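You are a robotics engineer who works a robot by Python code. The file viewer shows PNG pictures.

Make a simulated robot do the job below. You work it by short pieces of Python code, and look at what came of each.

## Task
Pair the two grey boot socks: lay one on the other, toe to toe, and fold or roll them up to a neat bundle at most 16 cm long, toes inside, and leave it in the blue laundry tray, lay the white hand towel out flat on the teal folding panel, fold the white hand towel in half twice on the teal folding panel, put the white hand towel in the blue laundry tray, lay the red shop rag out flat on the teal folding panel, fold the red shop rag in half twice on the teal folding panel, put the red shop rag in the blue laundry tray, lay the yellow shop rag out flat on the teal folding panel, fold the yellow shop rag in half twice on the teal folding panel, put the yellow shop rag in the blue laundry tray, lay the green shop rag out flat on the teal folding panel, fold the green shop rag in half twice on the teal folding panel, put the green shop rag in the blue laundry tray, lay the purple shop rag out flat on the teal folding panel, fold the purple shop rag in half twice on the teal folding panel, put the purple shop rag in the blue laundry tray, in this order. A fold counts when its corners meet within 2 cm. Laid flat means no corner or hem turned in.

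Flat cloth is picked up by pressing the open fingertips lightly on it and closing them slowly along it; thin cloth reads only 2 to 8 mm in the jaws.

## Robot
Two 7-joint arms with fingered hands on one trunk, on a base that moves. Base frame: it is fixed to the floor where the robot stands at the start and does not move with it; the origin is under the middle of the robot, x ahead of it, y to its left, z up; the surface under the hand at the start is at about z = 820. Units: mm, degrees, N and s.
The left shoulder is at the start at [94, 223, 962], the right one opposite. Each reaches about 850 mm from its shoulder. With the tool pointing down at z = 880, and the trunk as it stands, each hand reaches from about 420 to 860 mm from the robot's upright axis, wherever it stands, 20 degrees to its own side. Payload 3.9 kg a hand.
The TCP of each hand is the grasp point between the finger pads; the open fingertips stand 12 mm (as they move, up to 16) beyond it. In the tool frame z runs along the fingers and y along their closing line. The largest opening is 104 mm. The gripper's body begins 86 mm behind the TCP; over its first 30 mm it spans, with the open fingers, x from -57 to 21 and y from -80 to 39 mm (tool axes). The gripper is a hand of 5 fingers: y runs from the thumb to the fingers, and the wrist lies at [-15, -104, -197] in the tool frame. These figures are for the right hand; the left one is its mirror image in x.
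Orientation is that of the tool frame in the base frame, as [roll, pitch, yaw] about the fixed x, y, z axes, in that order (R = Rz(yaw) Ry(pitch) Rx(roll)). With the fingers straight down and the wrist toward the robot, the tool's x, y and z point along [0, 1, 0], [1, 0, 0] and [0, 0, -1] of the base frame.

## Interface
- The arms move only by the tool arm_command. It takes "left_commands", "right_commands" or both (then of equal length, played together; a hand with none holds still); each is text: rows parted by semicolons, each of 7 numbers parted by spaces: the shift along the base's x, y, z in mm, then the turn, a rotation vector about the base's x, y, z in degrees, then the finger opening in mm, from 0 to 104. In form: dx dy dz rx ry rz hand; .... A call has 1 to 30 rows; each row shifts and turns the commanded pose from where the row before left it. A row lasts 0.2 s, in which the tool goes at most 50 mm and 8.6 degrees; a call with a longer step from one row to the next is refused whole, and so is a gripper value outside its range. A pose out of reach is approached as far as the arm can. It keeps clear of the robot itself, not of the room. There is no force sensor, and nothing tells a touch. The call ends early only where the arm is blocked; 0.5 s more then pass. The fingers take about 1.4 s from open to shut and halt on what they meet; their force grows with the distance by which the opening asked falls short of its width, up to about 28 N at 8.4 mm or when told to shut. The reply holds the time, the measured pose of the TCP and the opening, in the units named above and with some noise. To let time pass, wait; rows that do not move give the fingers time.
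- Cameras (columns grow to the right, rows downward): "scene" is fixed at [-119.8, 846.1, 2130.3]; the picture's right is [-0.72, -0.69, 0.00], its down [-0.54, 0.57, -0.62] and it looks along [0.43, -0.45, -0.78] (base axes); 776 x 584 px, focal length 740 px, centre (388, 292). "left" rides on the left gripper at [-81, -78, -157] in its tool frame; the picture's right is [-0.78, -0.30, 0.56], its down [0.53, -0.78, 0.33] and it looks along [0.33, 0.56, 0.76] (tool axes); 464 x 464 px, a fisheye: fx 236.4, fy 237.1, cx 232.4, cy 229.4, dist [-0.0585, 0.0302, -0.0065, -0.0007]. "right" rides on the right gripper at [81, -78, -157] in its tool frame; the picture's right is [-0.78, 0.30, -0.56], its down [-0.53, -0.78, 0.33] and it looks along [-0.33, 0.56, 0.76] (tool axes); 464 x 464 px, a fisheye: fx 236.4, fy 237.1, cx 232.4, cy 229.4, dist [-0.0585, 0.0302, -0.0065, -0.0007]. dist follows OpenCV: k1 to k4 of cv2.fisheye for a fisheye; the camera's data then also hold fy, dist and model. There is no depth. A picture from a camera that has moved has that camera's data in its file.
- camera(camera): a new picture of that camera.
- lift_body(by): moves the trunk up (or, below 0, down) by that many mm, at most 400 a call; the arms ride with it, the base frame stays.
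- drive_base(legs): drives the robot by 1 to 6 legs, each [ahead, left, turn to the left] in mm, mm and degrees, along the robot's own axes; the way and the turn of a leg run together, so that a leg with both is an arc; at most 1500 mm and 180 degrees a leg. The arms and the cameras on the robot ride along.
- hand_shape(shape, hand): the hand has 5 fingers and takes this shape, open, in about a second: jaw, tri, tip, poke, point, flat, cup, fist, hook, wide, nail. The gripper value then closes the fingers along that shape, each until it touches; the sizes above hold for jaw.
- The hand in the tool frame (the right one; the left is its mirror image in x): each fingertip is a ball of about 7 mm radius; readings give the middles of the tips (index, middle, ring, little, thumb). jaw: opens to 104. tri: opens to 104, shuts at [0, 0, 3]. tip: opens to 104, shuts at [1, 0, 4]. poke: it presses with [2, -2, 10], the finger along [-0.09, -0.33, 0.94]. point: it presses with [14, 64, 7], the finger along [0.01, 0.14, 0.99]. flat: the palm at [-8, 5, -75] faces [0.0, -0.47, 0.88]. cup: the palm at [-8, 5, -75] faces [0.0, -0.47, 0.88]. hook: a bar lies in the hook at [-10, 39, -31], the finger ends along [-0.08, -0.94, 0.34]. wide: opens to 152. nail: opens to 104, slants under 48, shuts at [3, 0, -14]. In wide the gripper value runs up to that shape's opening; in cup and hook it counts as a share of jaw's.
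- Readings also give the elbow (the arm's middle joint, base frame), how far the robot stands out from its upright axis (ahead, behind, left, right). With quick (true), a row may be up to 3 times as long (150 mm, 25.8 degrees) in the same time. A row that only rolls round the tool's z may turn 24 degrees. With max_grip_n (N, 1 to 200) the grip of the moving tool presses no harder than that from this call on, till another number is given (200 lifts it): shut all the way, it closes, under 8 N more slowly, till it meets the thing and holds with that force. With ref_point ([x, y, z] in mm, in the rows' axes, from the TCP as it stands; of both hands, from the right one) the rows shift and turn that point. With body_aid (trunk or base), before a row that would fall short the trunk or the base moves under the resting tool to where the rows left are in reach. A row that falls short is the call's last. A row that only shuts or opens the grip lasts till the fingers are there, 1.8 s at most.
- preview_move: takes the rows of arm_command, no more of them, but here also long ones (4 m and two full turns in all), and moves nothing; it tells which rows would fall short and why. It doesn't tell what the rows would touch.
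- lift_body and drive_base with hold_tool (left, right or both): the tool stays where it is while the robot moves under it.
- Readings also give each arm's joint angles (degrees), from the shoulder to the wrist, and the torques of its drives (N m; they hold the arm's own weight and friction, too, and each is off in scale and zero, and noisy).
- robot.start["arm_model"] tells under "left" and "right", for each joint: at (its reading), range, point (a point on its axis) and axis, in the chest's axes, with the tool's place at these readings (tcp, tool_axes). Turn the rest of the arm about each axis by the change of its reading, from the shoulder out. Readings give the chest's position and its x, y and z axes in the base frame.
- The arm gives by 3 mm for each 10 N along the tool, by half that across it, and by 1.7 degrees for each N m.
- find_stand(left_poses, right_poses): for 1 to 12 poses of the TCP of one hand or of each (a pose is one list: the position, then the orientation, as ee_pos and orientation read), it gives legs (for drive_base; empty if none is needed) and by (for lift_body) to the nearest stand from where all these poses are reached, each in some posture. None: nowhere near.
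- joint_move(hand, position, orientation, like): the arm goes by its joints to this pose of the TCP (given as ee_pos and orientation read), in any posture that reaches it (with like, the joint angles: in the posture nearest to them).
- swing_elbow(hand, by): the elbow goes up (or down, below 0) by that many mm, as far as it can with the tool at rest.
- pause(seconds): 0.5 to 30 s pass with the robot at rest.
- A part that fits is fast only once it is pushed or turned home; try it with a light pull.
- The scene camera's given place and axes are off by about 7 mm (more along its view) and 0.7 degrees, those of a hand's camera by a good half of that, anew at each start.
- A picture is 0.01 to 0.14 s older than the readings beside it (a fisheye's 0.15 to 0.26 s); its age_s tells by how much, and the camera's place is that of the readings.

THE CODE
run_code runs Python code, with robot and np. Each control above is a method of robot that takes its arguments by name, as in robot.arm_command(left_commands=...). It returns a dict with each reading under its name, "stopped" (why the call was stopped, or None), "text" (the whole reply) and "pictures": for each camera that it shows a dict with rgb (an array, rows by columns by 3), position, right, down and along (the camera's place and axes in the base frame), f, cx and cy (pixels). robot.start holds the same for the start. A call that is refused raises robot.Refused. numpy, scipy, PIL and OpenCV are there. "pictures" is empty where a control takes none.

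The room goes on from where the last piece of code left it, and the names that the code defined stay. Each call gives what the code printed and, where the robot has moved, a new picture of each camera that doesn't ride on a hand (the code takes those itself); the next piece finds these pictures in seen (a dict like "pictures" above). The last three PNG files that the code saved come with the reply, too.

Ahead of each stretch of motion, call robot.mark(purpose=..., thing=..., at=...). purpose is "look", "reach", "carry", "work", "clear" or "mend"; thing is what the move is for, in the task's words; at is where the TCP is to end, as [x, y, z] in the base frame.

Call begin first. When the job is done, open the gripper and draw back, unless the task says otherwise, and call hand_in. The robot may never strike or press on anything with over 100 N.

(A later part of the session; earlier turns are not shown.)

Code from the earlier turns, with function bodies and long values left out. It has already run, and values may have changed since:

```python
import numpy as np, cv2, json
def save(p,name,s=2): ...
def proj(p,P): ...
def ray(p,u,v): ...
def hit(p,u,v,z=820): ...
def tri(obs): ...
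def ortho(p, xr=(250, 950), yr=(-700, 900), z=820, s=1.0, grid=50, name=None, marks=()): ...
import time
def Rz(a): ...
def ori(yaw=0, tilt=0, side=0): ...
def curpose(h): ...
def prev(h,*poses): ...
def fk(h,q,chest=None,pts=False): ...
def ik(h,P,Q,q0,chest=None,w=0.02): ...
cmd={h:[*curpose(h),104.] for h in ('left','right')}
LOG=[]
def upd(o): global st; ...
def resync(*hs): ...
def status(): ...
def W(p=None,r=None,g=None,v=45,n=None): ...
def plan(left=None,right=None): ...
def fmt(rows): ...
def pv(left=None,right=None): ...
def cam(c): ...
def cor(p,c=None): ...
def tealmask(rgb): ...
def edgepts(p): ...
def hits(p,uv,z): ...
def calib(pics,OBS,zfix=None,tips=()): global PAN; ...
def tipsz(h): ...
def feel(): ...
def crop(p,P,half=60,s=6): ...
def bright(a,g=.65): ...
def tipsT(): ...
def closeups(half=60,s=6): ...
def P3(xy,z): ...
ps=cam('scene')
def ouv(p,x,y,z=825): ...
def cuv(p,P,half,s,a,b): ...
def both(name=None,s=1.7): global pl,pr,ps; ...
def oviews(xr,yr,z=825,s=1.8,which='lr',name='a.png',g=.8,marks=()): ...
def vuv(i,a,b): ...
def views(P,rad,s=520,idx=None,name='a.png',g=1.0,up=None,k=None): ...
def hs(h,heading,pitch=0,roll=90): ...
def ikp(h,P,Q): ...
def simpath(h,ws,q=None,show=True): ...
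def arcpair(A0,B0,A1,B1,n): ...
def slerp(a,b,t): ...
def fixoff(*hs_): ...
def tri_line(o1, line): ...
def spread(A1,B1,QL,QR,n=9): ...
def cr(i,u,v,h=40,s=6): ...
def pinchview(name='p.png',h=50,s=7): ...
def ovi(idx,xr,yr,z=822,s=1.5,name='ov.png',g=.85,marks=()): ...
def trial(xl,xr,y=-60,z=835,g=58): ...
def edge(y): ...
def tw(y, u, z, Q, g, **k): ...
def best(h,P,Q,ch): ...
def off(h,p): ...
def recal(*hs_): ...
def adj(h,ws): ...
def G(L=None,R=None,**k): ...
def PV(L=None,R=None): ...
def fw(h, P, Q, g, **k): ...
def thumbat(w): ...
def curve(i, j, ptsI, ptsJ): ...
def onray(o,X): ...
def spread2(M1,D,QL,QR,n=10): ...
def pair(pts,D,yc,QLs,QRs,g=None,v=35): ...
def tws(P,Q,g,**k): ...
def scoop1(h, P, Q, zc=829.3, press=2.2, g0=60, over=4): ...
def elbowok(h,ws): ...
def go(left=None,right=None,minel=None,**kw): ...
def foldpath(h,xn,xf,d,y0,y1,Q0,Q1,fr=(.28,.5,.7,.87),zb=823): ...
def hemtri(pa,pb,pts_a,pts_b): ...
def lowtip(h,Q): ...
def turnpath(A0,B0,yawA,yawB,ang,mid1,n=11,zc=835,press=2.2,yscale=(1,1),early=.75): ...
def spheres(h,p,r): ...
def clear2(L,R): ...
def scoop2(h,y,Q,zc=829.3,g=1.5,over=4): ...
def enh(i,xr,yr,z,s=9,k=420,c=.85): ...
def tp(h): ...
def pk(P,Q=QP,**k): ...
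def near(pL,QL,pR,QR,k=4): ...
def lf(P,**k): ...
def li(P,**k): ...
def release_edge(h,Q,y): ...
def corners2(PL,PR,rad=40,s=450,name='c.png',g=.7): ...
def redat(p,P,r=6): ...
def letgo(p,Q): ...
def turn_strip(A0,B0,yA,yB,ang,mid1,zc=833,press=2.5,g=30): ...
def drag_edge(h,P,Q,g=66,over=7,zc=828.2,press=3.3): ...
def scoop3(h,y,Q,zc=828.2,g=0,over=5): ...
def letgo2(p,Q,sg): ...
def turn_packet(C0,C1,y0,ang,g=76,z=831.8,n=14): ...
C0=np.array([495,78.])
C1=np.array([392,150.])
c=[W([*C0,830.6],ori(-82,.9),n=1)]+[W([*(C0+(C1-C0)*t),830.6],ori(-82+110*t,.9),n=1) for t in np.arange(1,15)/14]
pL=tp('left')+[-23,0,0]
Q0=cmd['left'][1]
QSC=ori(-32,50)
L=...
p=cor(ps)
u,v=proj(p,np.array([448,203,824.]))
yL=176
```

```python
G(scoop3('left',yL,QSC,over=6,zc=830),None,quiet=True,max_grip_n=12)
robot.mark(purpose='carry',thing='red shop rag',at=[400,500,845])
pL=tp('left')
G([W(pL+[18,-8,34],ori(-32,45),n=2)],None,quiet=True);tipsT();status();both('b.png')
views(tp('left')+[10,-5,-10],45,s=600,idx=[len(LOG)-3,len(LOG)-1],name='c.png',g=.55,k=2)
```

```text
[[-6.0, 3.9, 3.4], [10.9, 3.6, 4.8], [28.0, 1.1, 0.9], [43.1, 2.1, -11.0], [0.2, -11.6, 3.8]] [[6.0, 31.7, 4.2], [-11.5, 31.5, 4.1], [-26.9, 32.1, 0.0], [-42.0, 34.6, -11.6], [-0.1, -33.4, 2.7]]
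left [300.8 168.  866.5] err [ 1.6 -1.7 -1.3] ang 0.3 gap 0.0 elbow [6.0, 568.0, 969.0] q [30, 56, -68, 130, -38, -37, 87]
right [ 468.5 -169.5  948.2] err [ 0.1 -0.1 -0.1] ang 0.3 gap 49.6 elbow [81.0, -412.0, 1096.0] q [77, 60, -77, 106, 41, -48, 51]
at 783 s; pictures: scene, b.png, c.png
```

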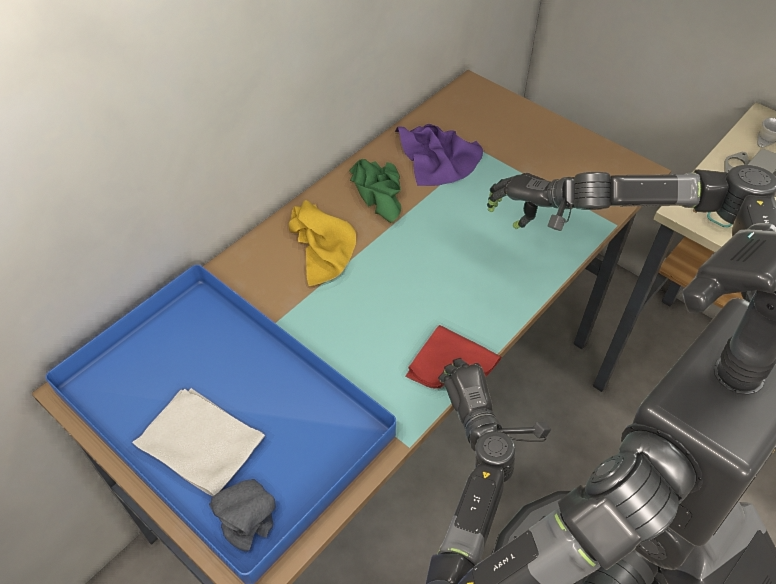

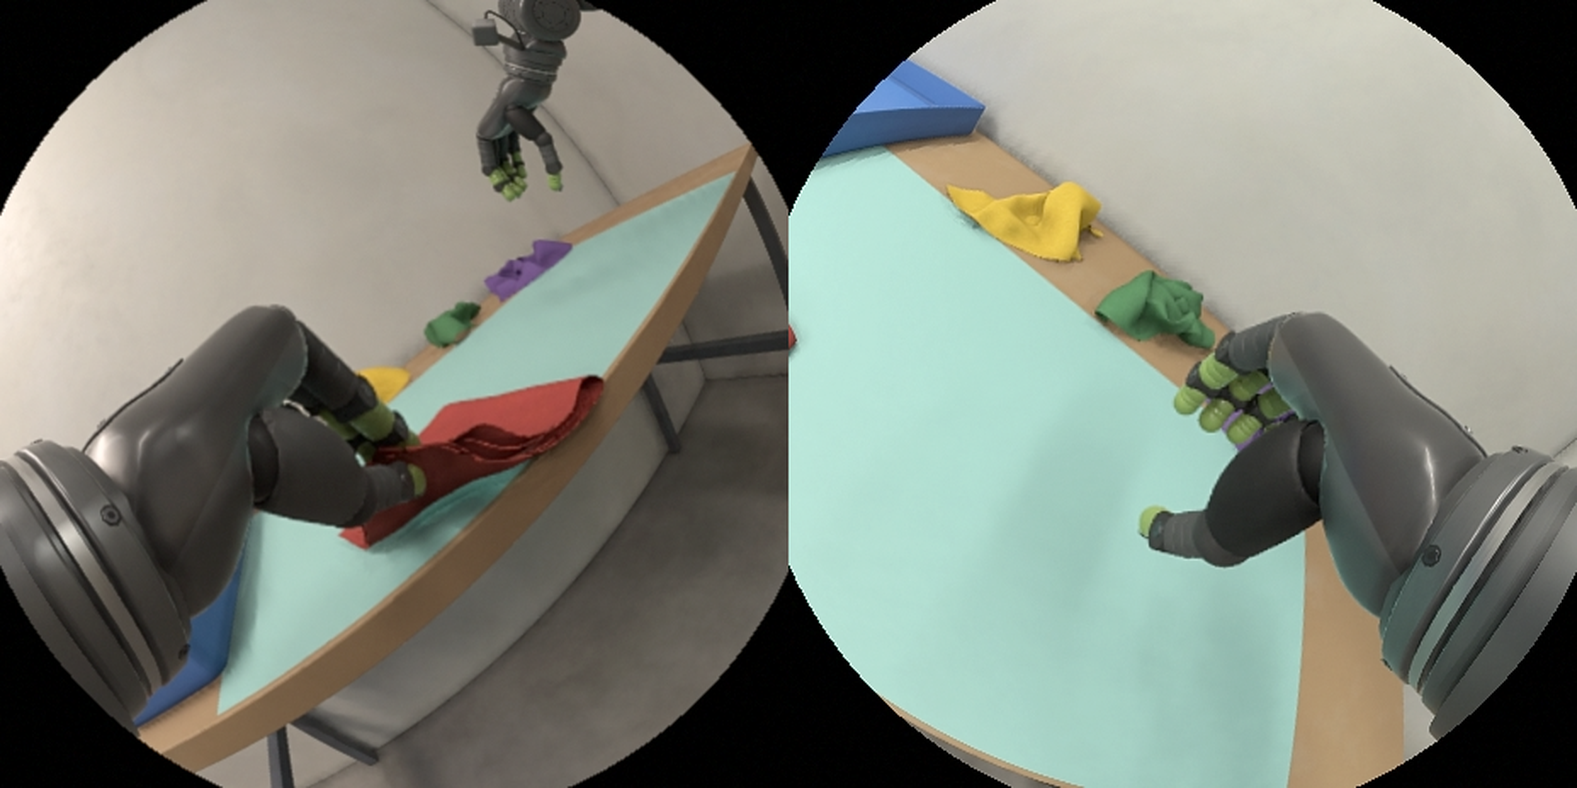

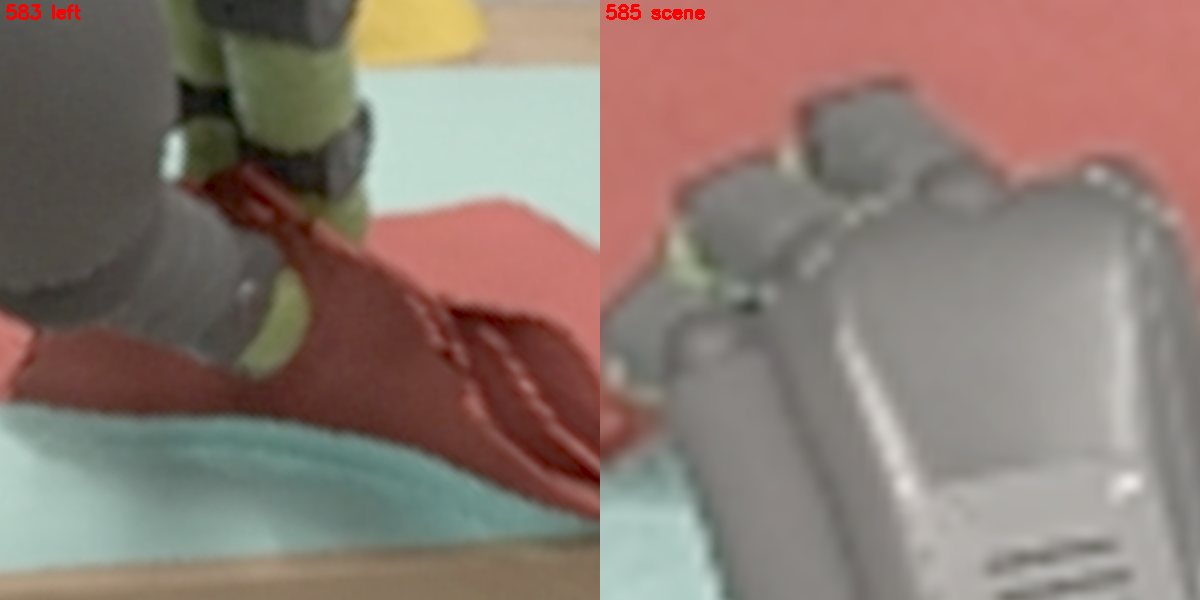

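```python
QC=ori(-38,18)
L=[W([335,150,935],ori(-34,35),v=30),W([385,150,1015],ori(-36,24),v=30),W([420,215,1075],QC,v=35),W([490,410,1078],QC,v=38),W([505,415,1040],QC,v=20)]
print(PV(L,None));G(L,None,quiet=True);time.sleep(.5);both('b.png')
views([510,410,950],130,s=600,name='a.png',g=.7,k=3,up=[0,0,1])
```

```text
left maxerr 0 min elbow z 991 min wrist z 968 q [85, 58, -66, 72, 105, -55, -30] elbow [98.0, 571.0, 1123.0] wrist [388.0, 526.0, 1198.0]
every row is in reach
at 789 s; pictures: scene, b.png, a.png
```

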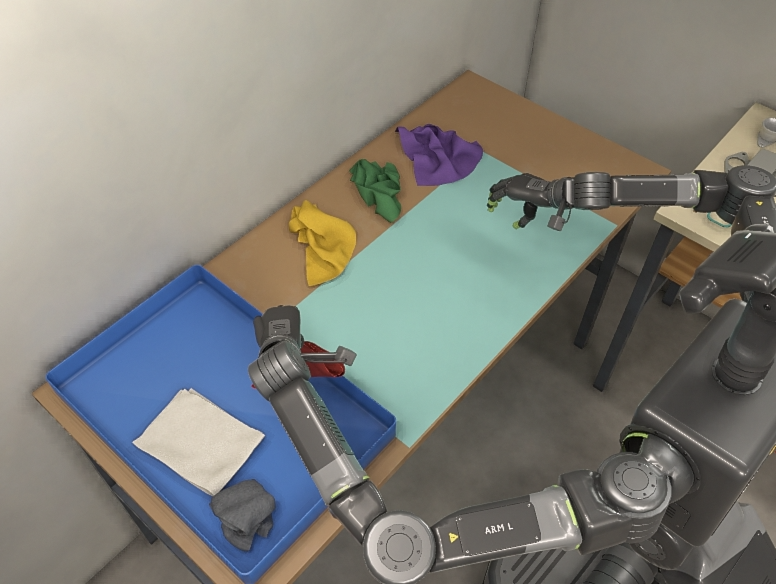

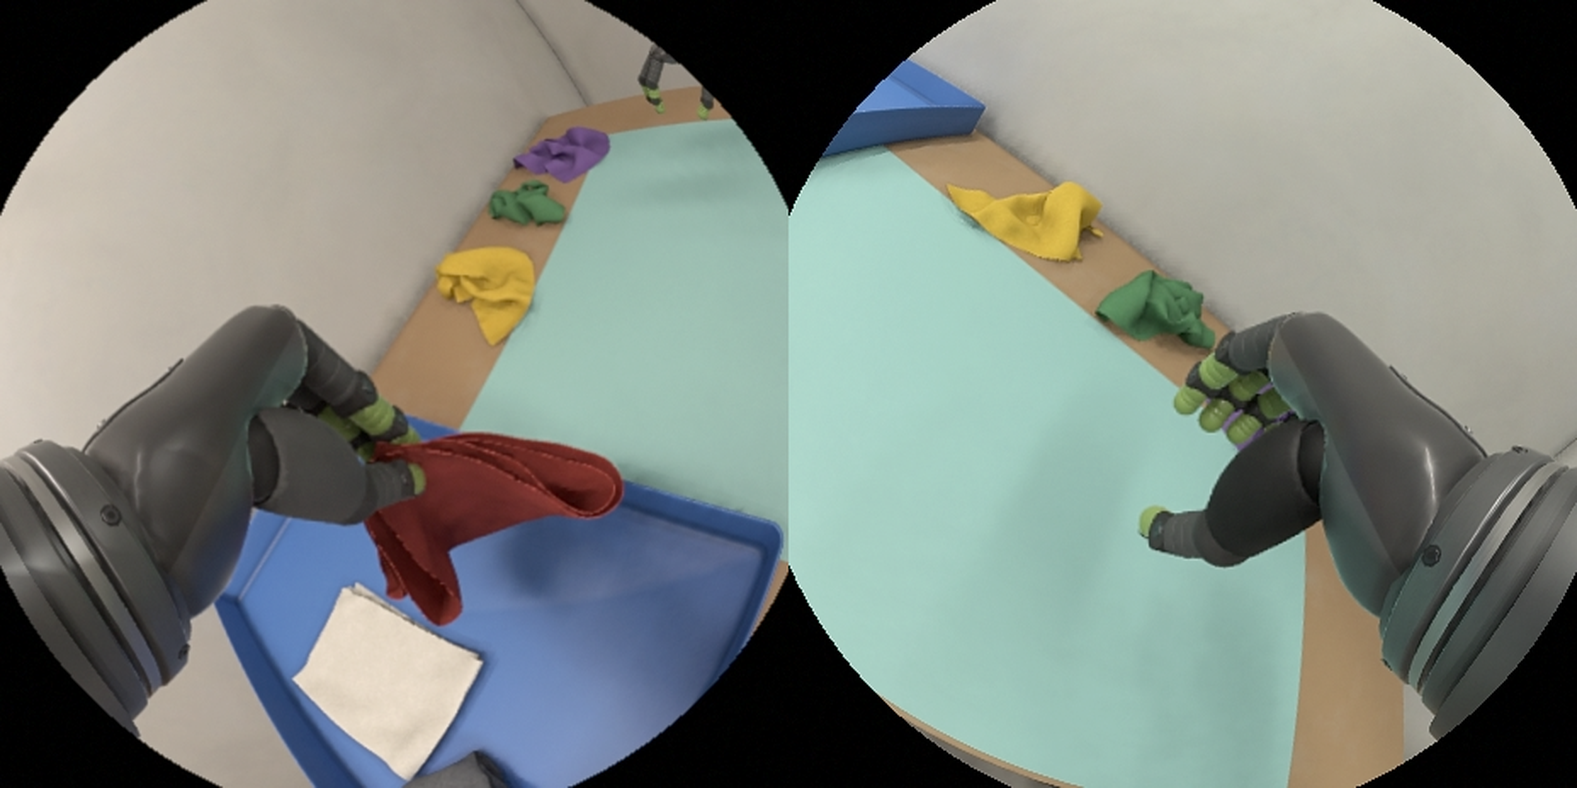

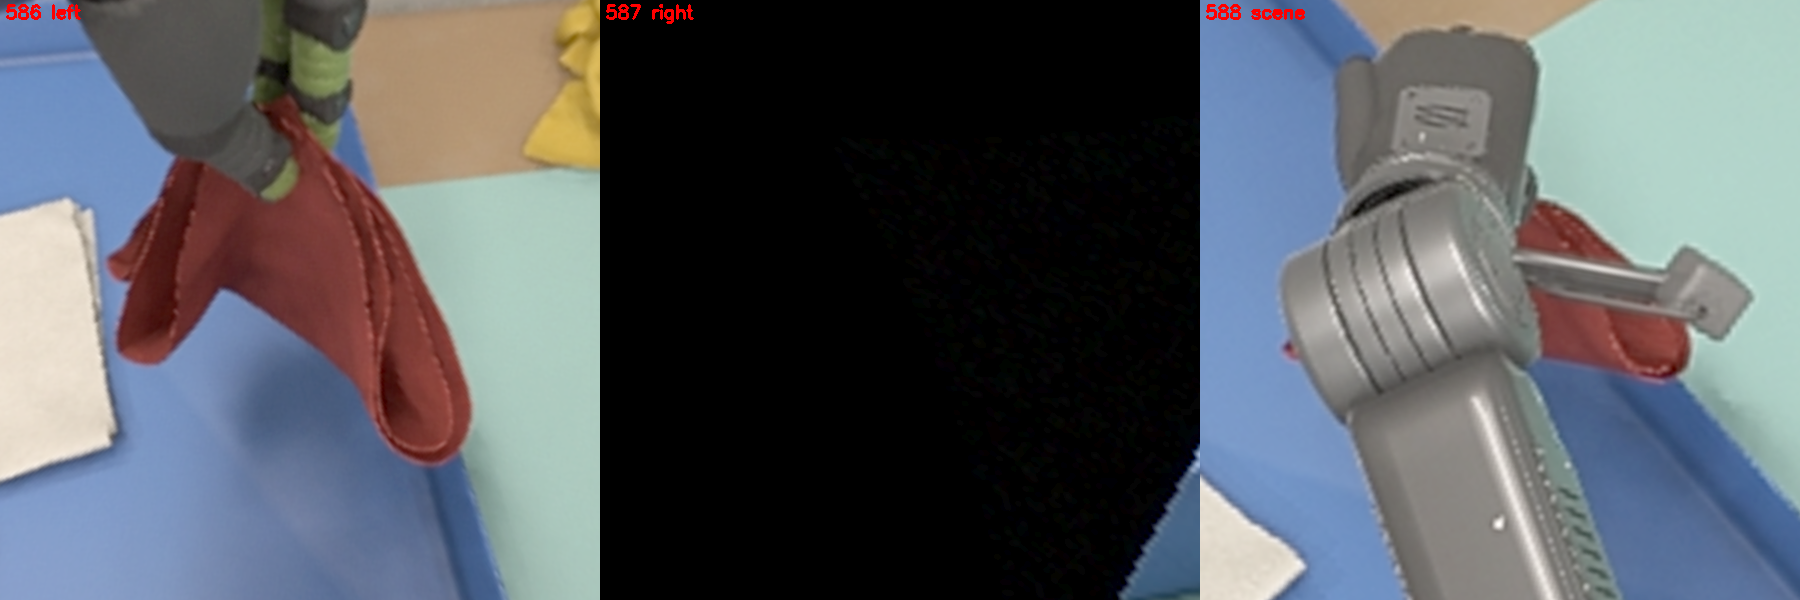

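```python
def laypath(F,ang,tilts=(18,18,18,18,16,14),prof=((15,1003),(45,985),(90,945),(135,895),(168,858),(188,841))):
    d=-np.array([np.cos(np.radians(ang)),np.sin(np.radians(ang))])
    return [W([*(np.array(F)+d*s),z],ori(ang,t),v=26 if z>870 else 16) for (s,z),t in zip(prof,tilts)]
L=laypath((520,381),-42)
print([np.round(w['p']) for w in L]);print(PV(L,None))
G(L[:4],None,quiet=True);both('b.png')
views([450,440,860],130,s=700,idx=[len(LOG)-3,len(LOG)-1],name='a.png',g=.7,k=2,up=[0,0,1])
```

```text
[array([ 509.,  391., 1003.]), array([487., 411., 985.]), array([453., 441., 945.]), array([420., 471., 895.]), array([395., 493., 858.]), array([380., 507., 841.])]
left maxerr 0 min elbow z 1090 min wrist z 1008 q [57, 77, -68, 82, 131, -40, -65] elbow [-12.0, 620.0, 1091.0] wrist [280.0, 618.0, 1008.0]
every row is in reach
at 796 s; pictures: scene, b.png, a.png
```

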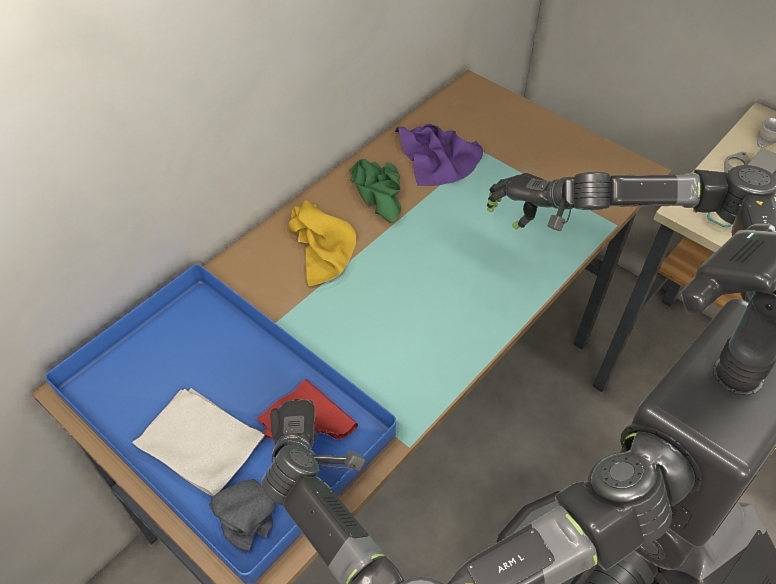

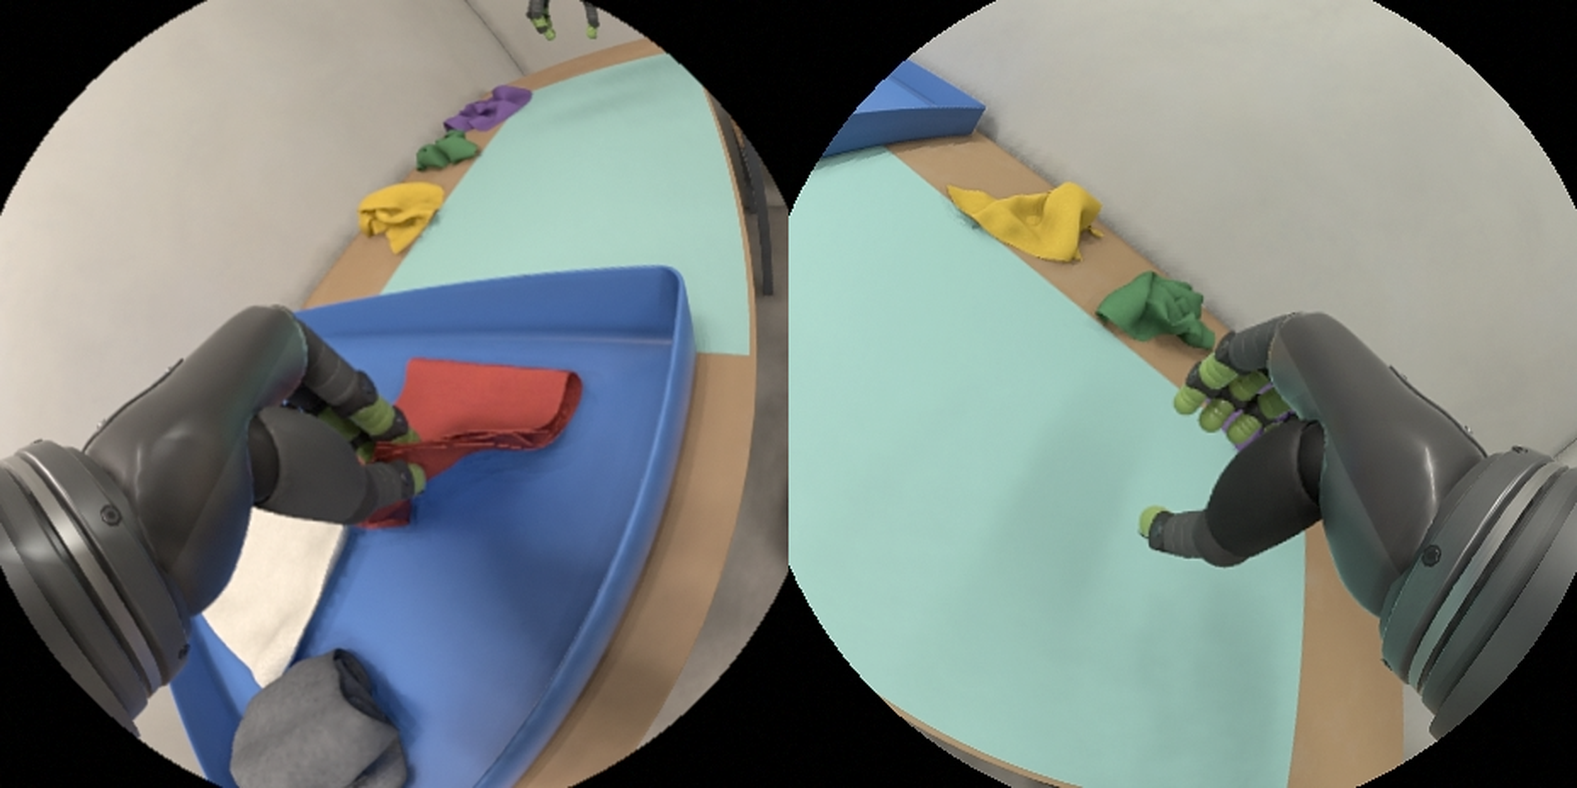

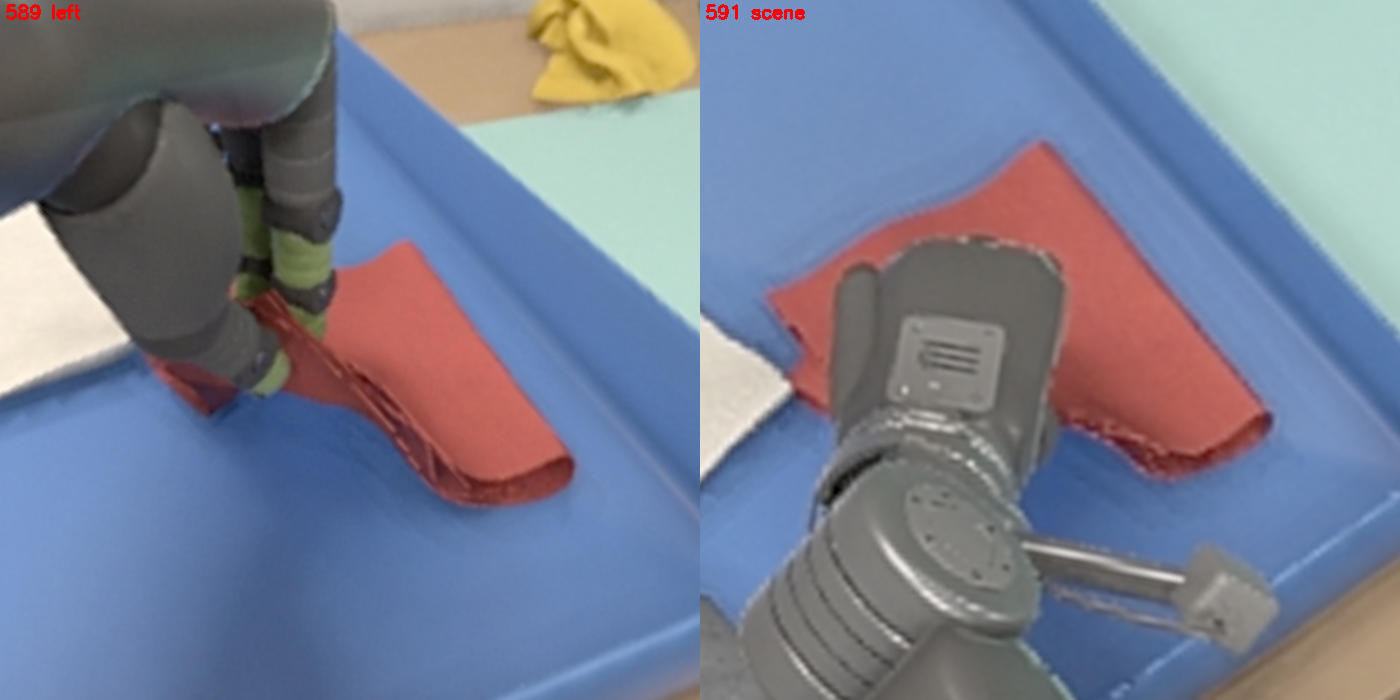

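```python
views([500,505,835],55,s=700,idx=[589,591],name='a.png',g=.6,k=2,up=[0,0,1])
oviews((330,580),(350,600),z=828,s=2.6,which='ls',name='b.png',g=.7)
```

```text
at 796 s; pictures: a.png, b.png
```

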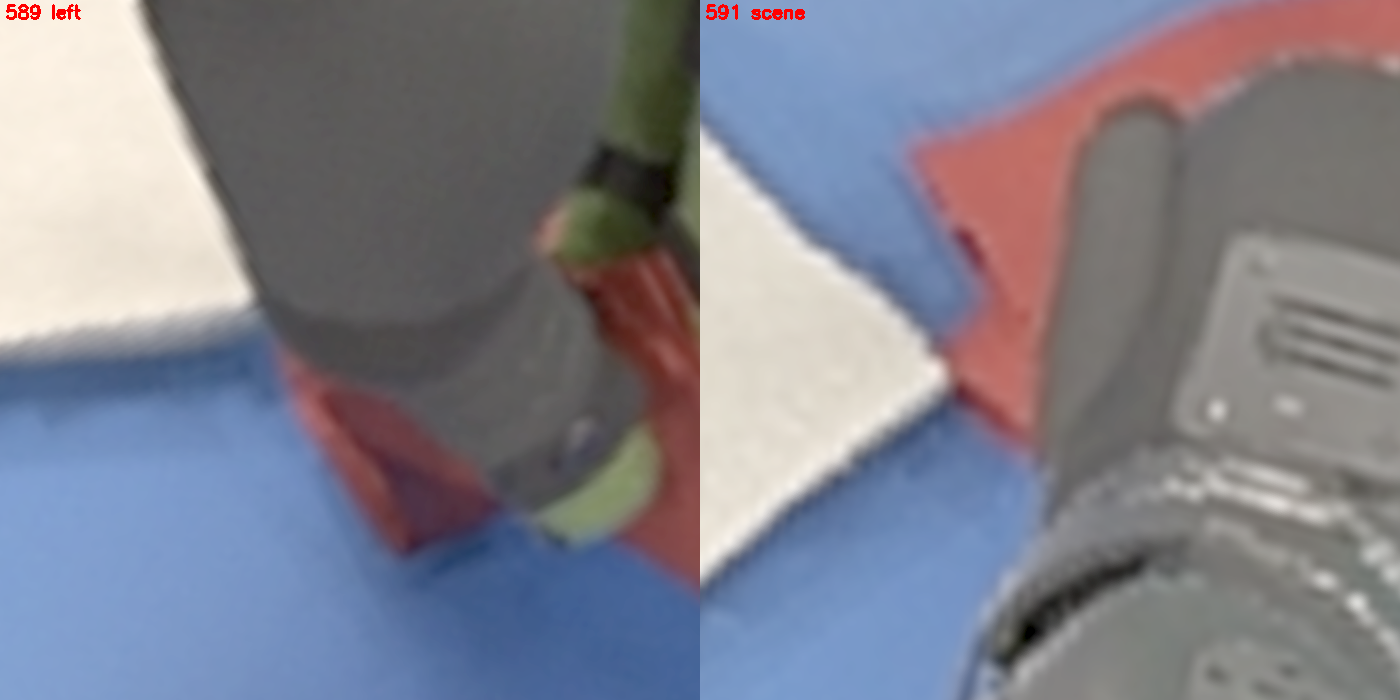

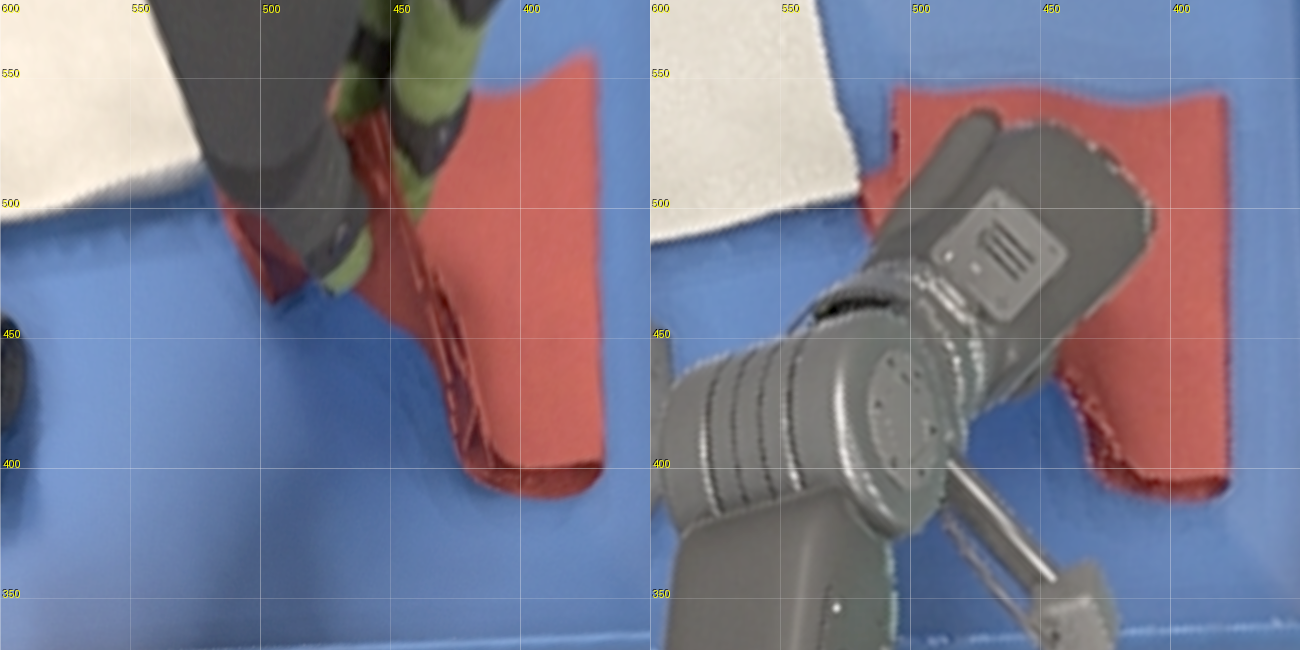

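```python
L=[W([390,487,872],ori(-40,16),v=18),W([374,496,846],ori(-40,13),v=14)]
print(PV(L,None));G(L,None,quiet=True);both('b.png')
oviews((330,580),(350,600),z=828,s=2.6,which='ls',name='a.png',g=.7)
```

```text
left maxerr 0 min elbow z 1095 min wrist z 1016 q [58, 78, -71, 86, 126, -37, -58] elbow [-19.0, 622.0, 1099.0] wrist [272.0, 601.0, 1016.0]
every row is in reach
at 798 s; pictures: scene, b.png, a.png
```

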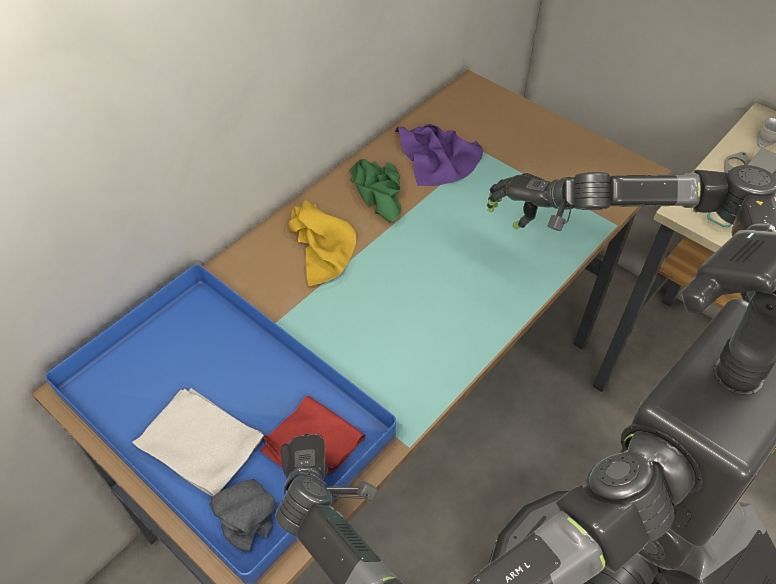

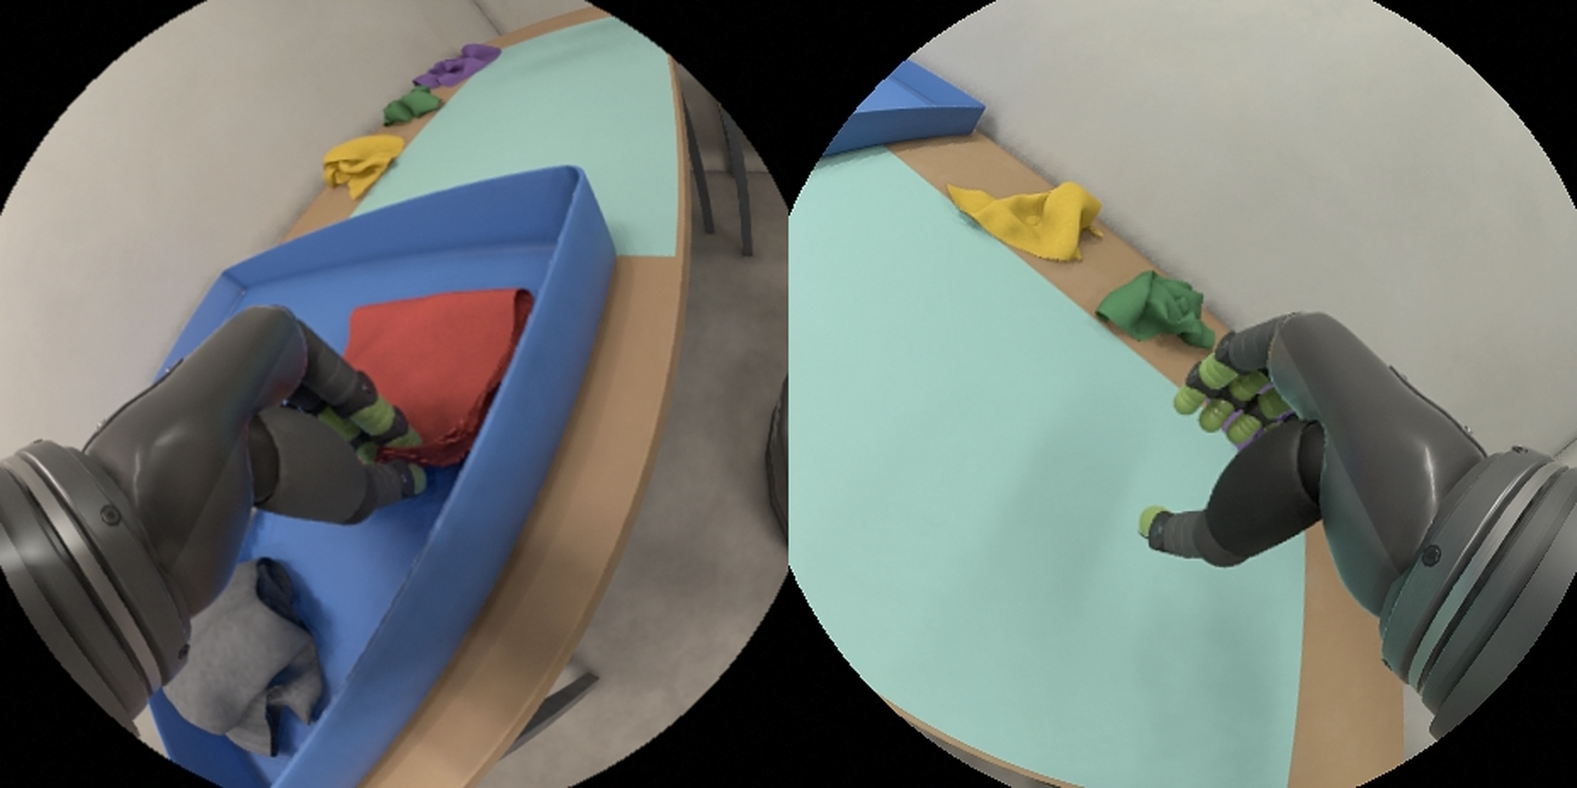

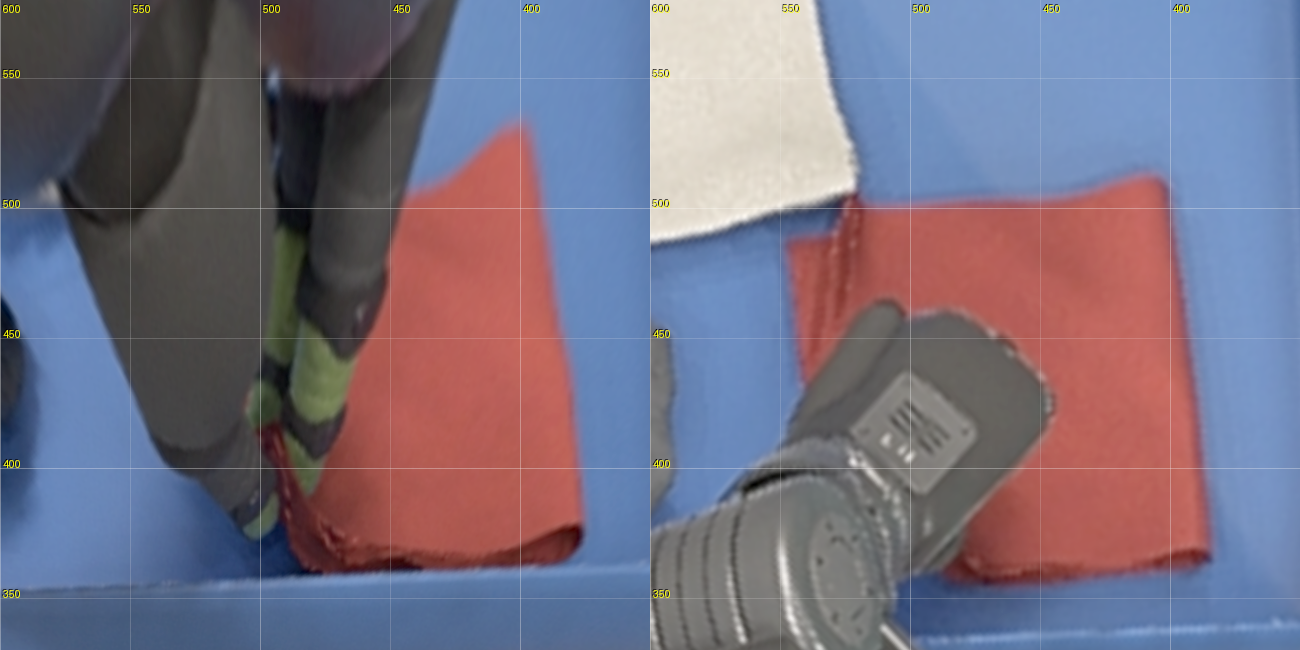

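```python
robot.mark(purpose='clear',thing='red shop rag',at=[420,470,930])
Q=cmd['left'][1];F=tp('left')+Q.apply([2.5,7,3.6])+[0,0,-4]
L=[fw('left',F,Q,0,n=1),fw('left',F+[0,0,4],Q,16,n=2),fw('left',F+[0,0,22],Q,26,n=2),W([420,470,930],ori(-35,8),40,n=3)]
print([thumbat(w) for w in L])
G(L,None,quiet=True);recal();both('b.png')
oviews((330,580),(350,600),z=828,s=2.6,which='ls',name='a.png',g=.7)
views([365,515,830],35,s=600,idx=[len(LOG)-3,len(LOG)-1],name='c.png',g=.55,k=2)
```

```text
[array([369.3, 499.9, 837.2]), array([357.4, 509.9, 837.6]), array([349.9, 516.2, 853.4]), array([398.5, 485.1, 923. ])]
at 800 s; pictures: scene, b.png, a.png, c.png
```

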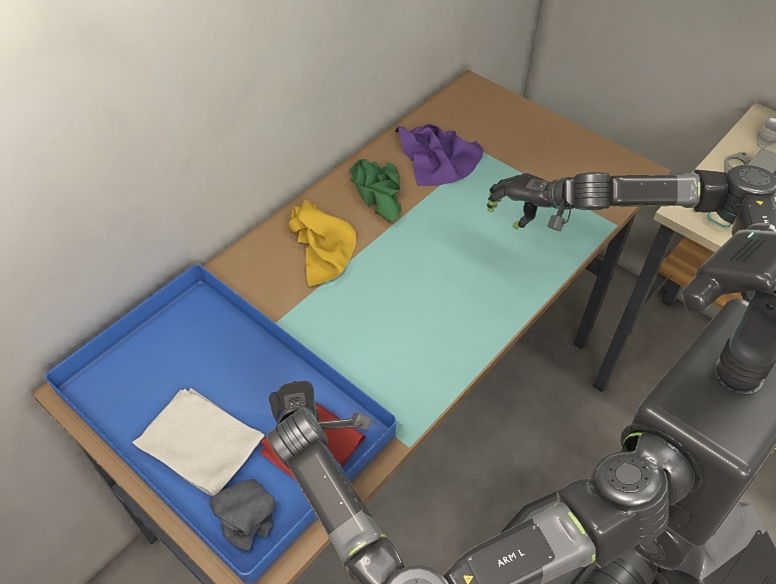

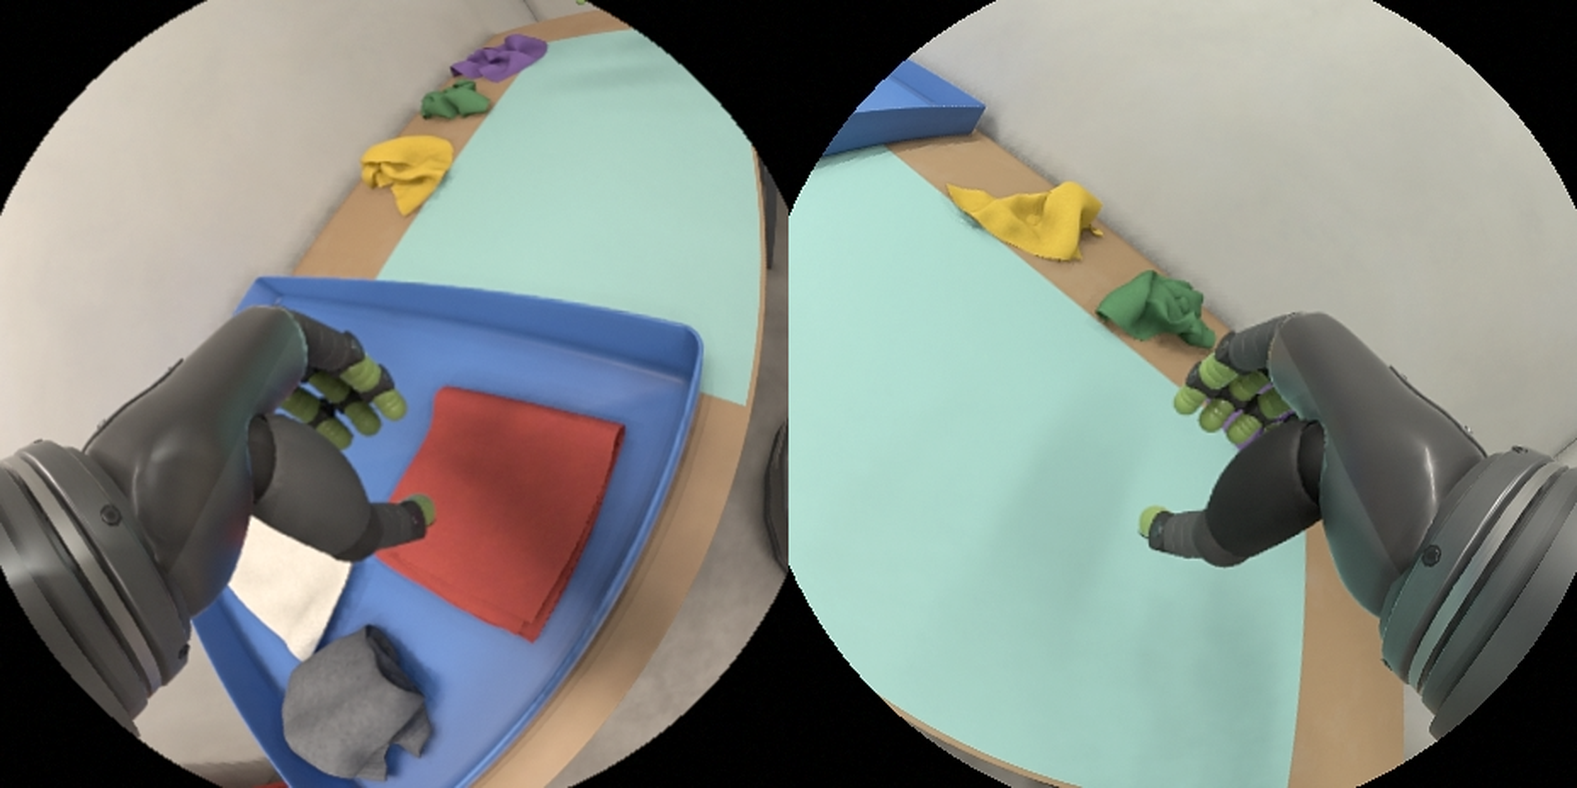

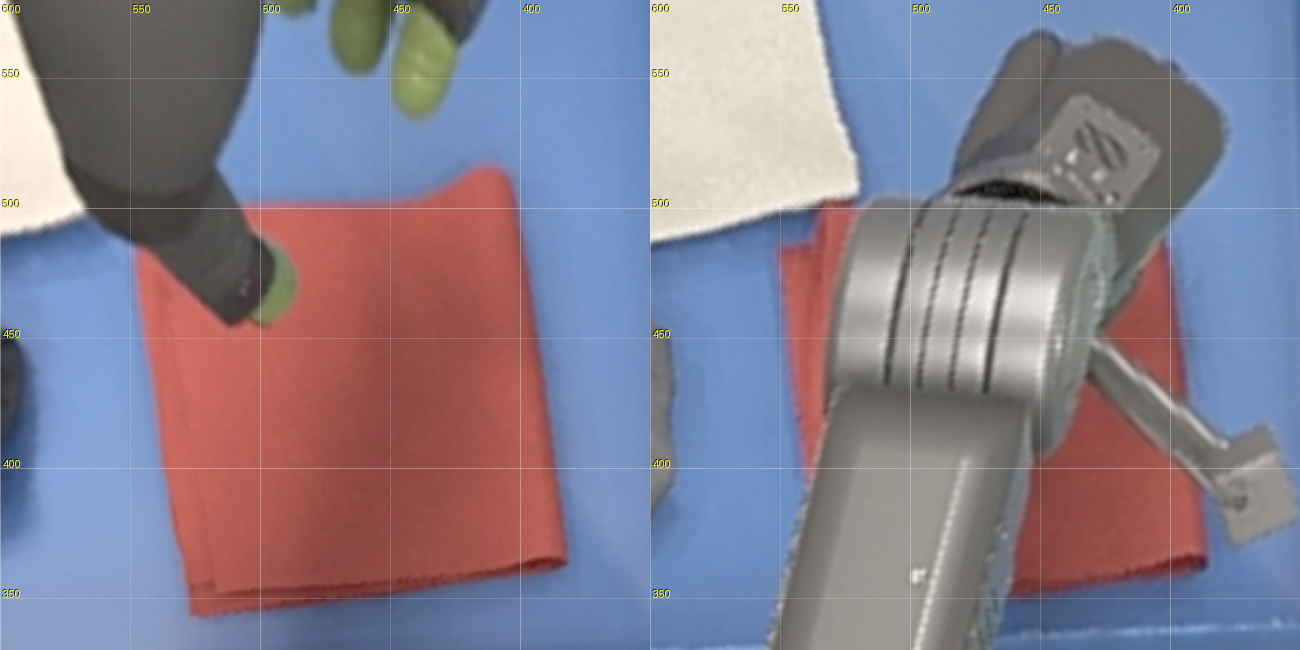

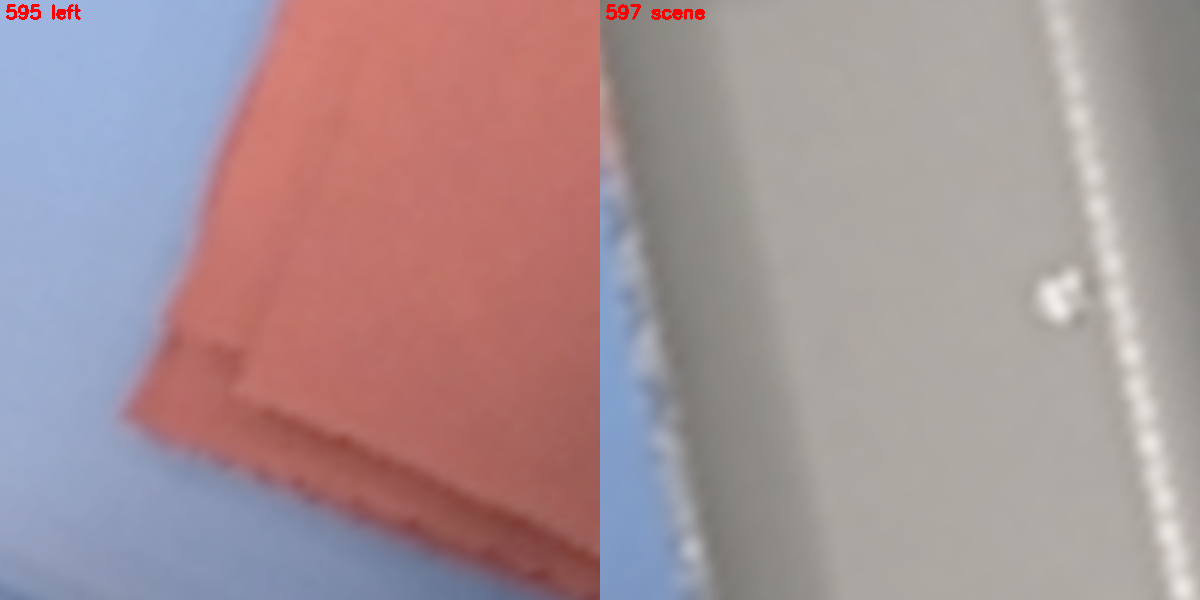

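```python
robot.mark(purpose='reach',thing='yellow shop rag',at=[520,430,935])
G([W([520,430,935],ori(-25,5),50,n=3)],None,quiet=True);both('b.png');n=len(LOG)
oviews((330,580),(350,600),z=828,s=2.6,which='ls',name='a.png',g=.7)
views([490,535,832],40,s=600,idx=[n-3,n-1,n-4],name='c.png',g=.55,k=3)
```

```text
at 801 s; pictures: scene, b.png, a.png, c.png
```

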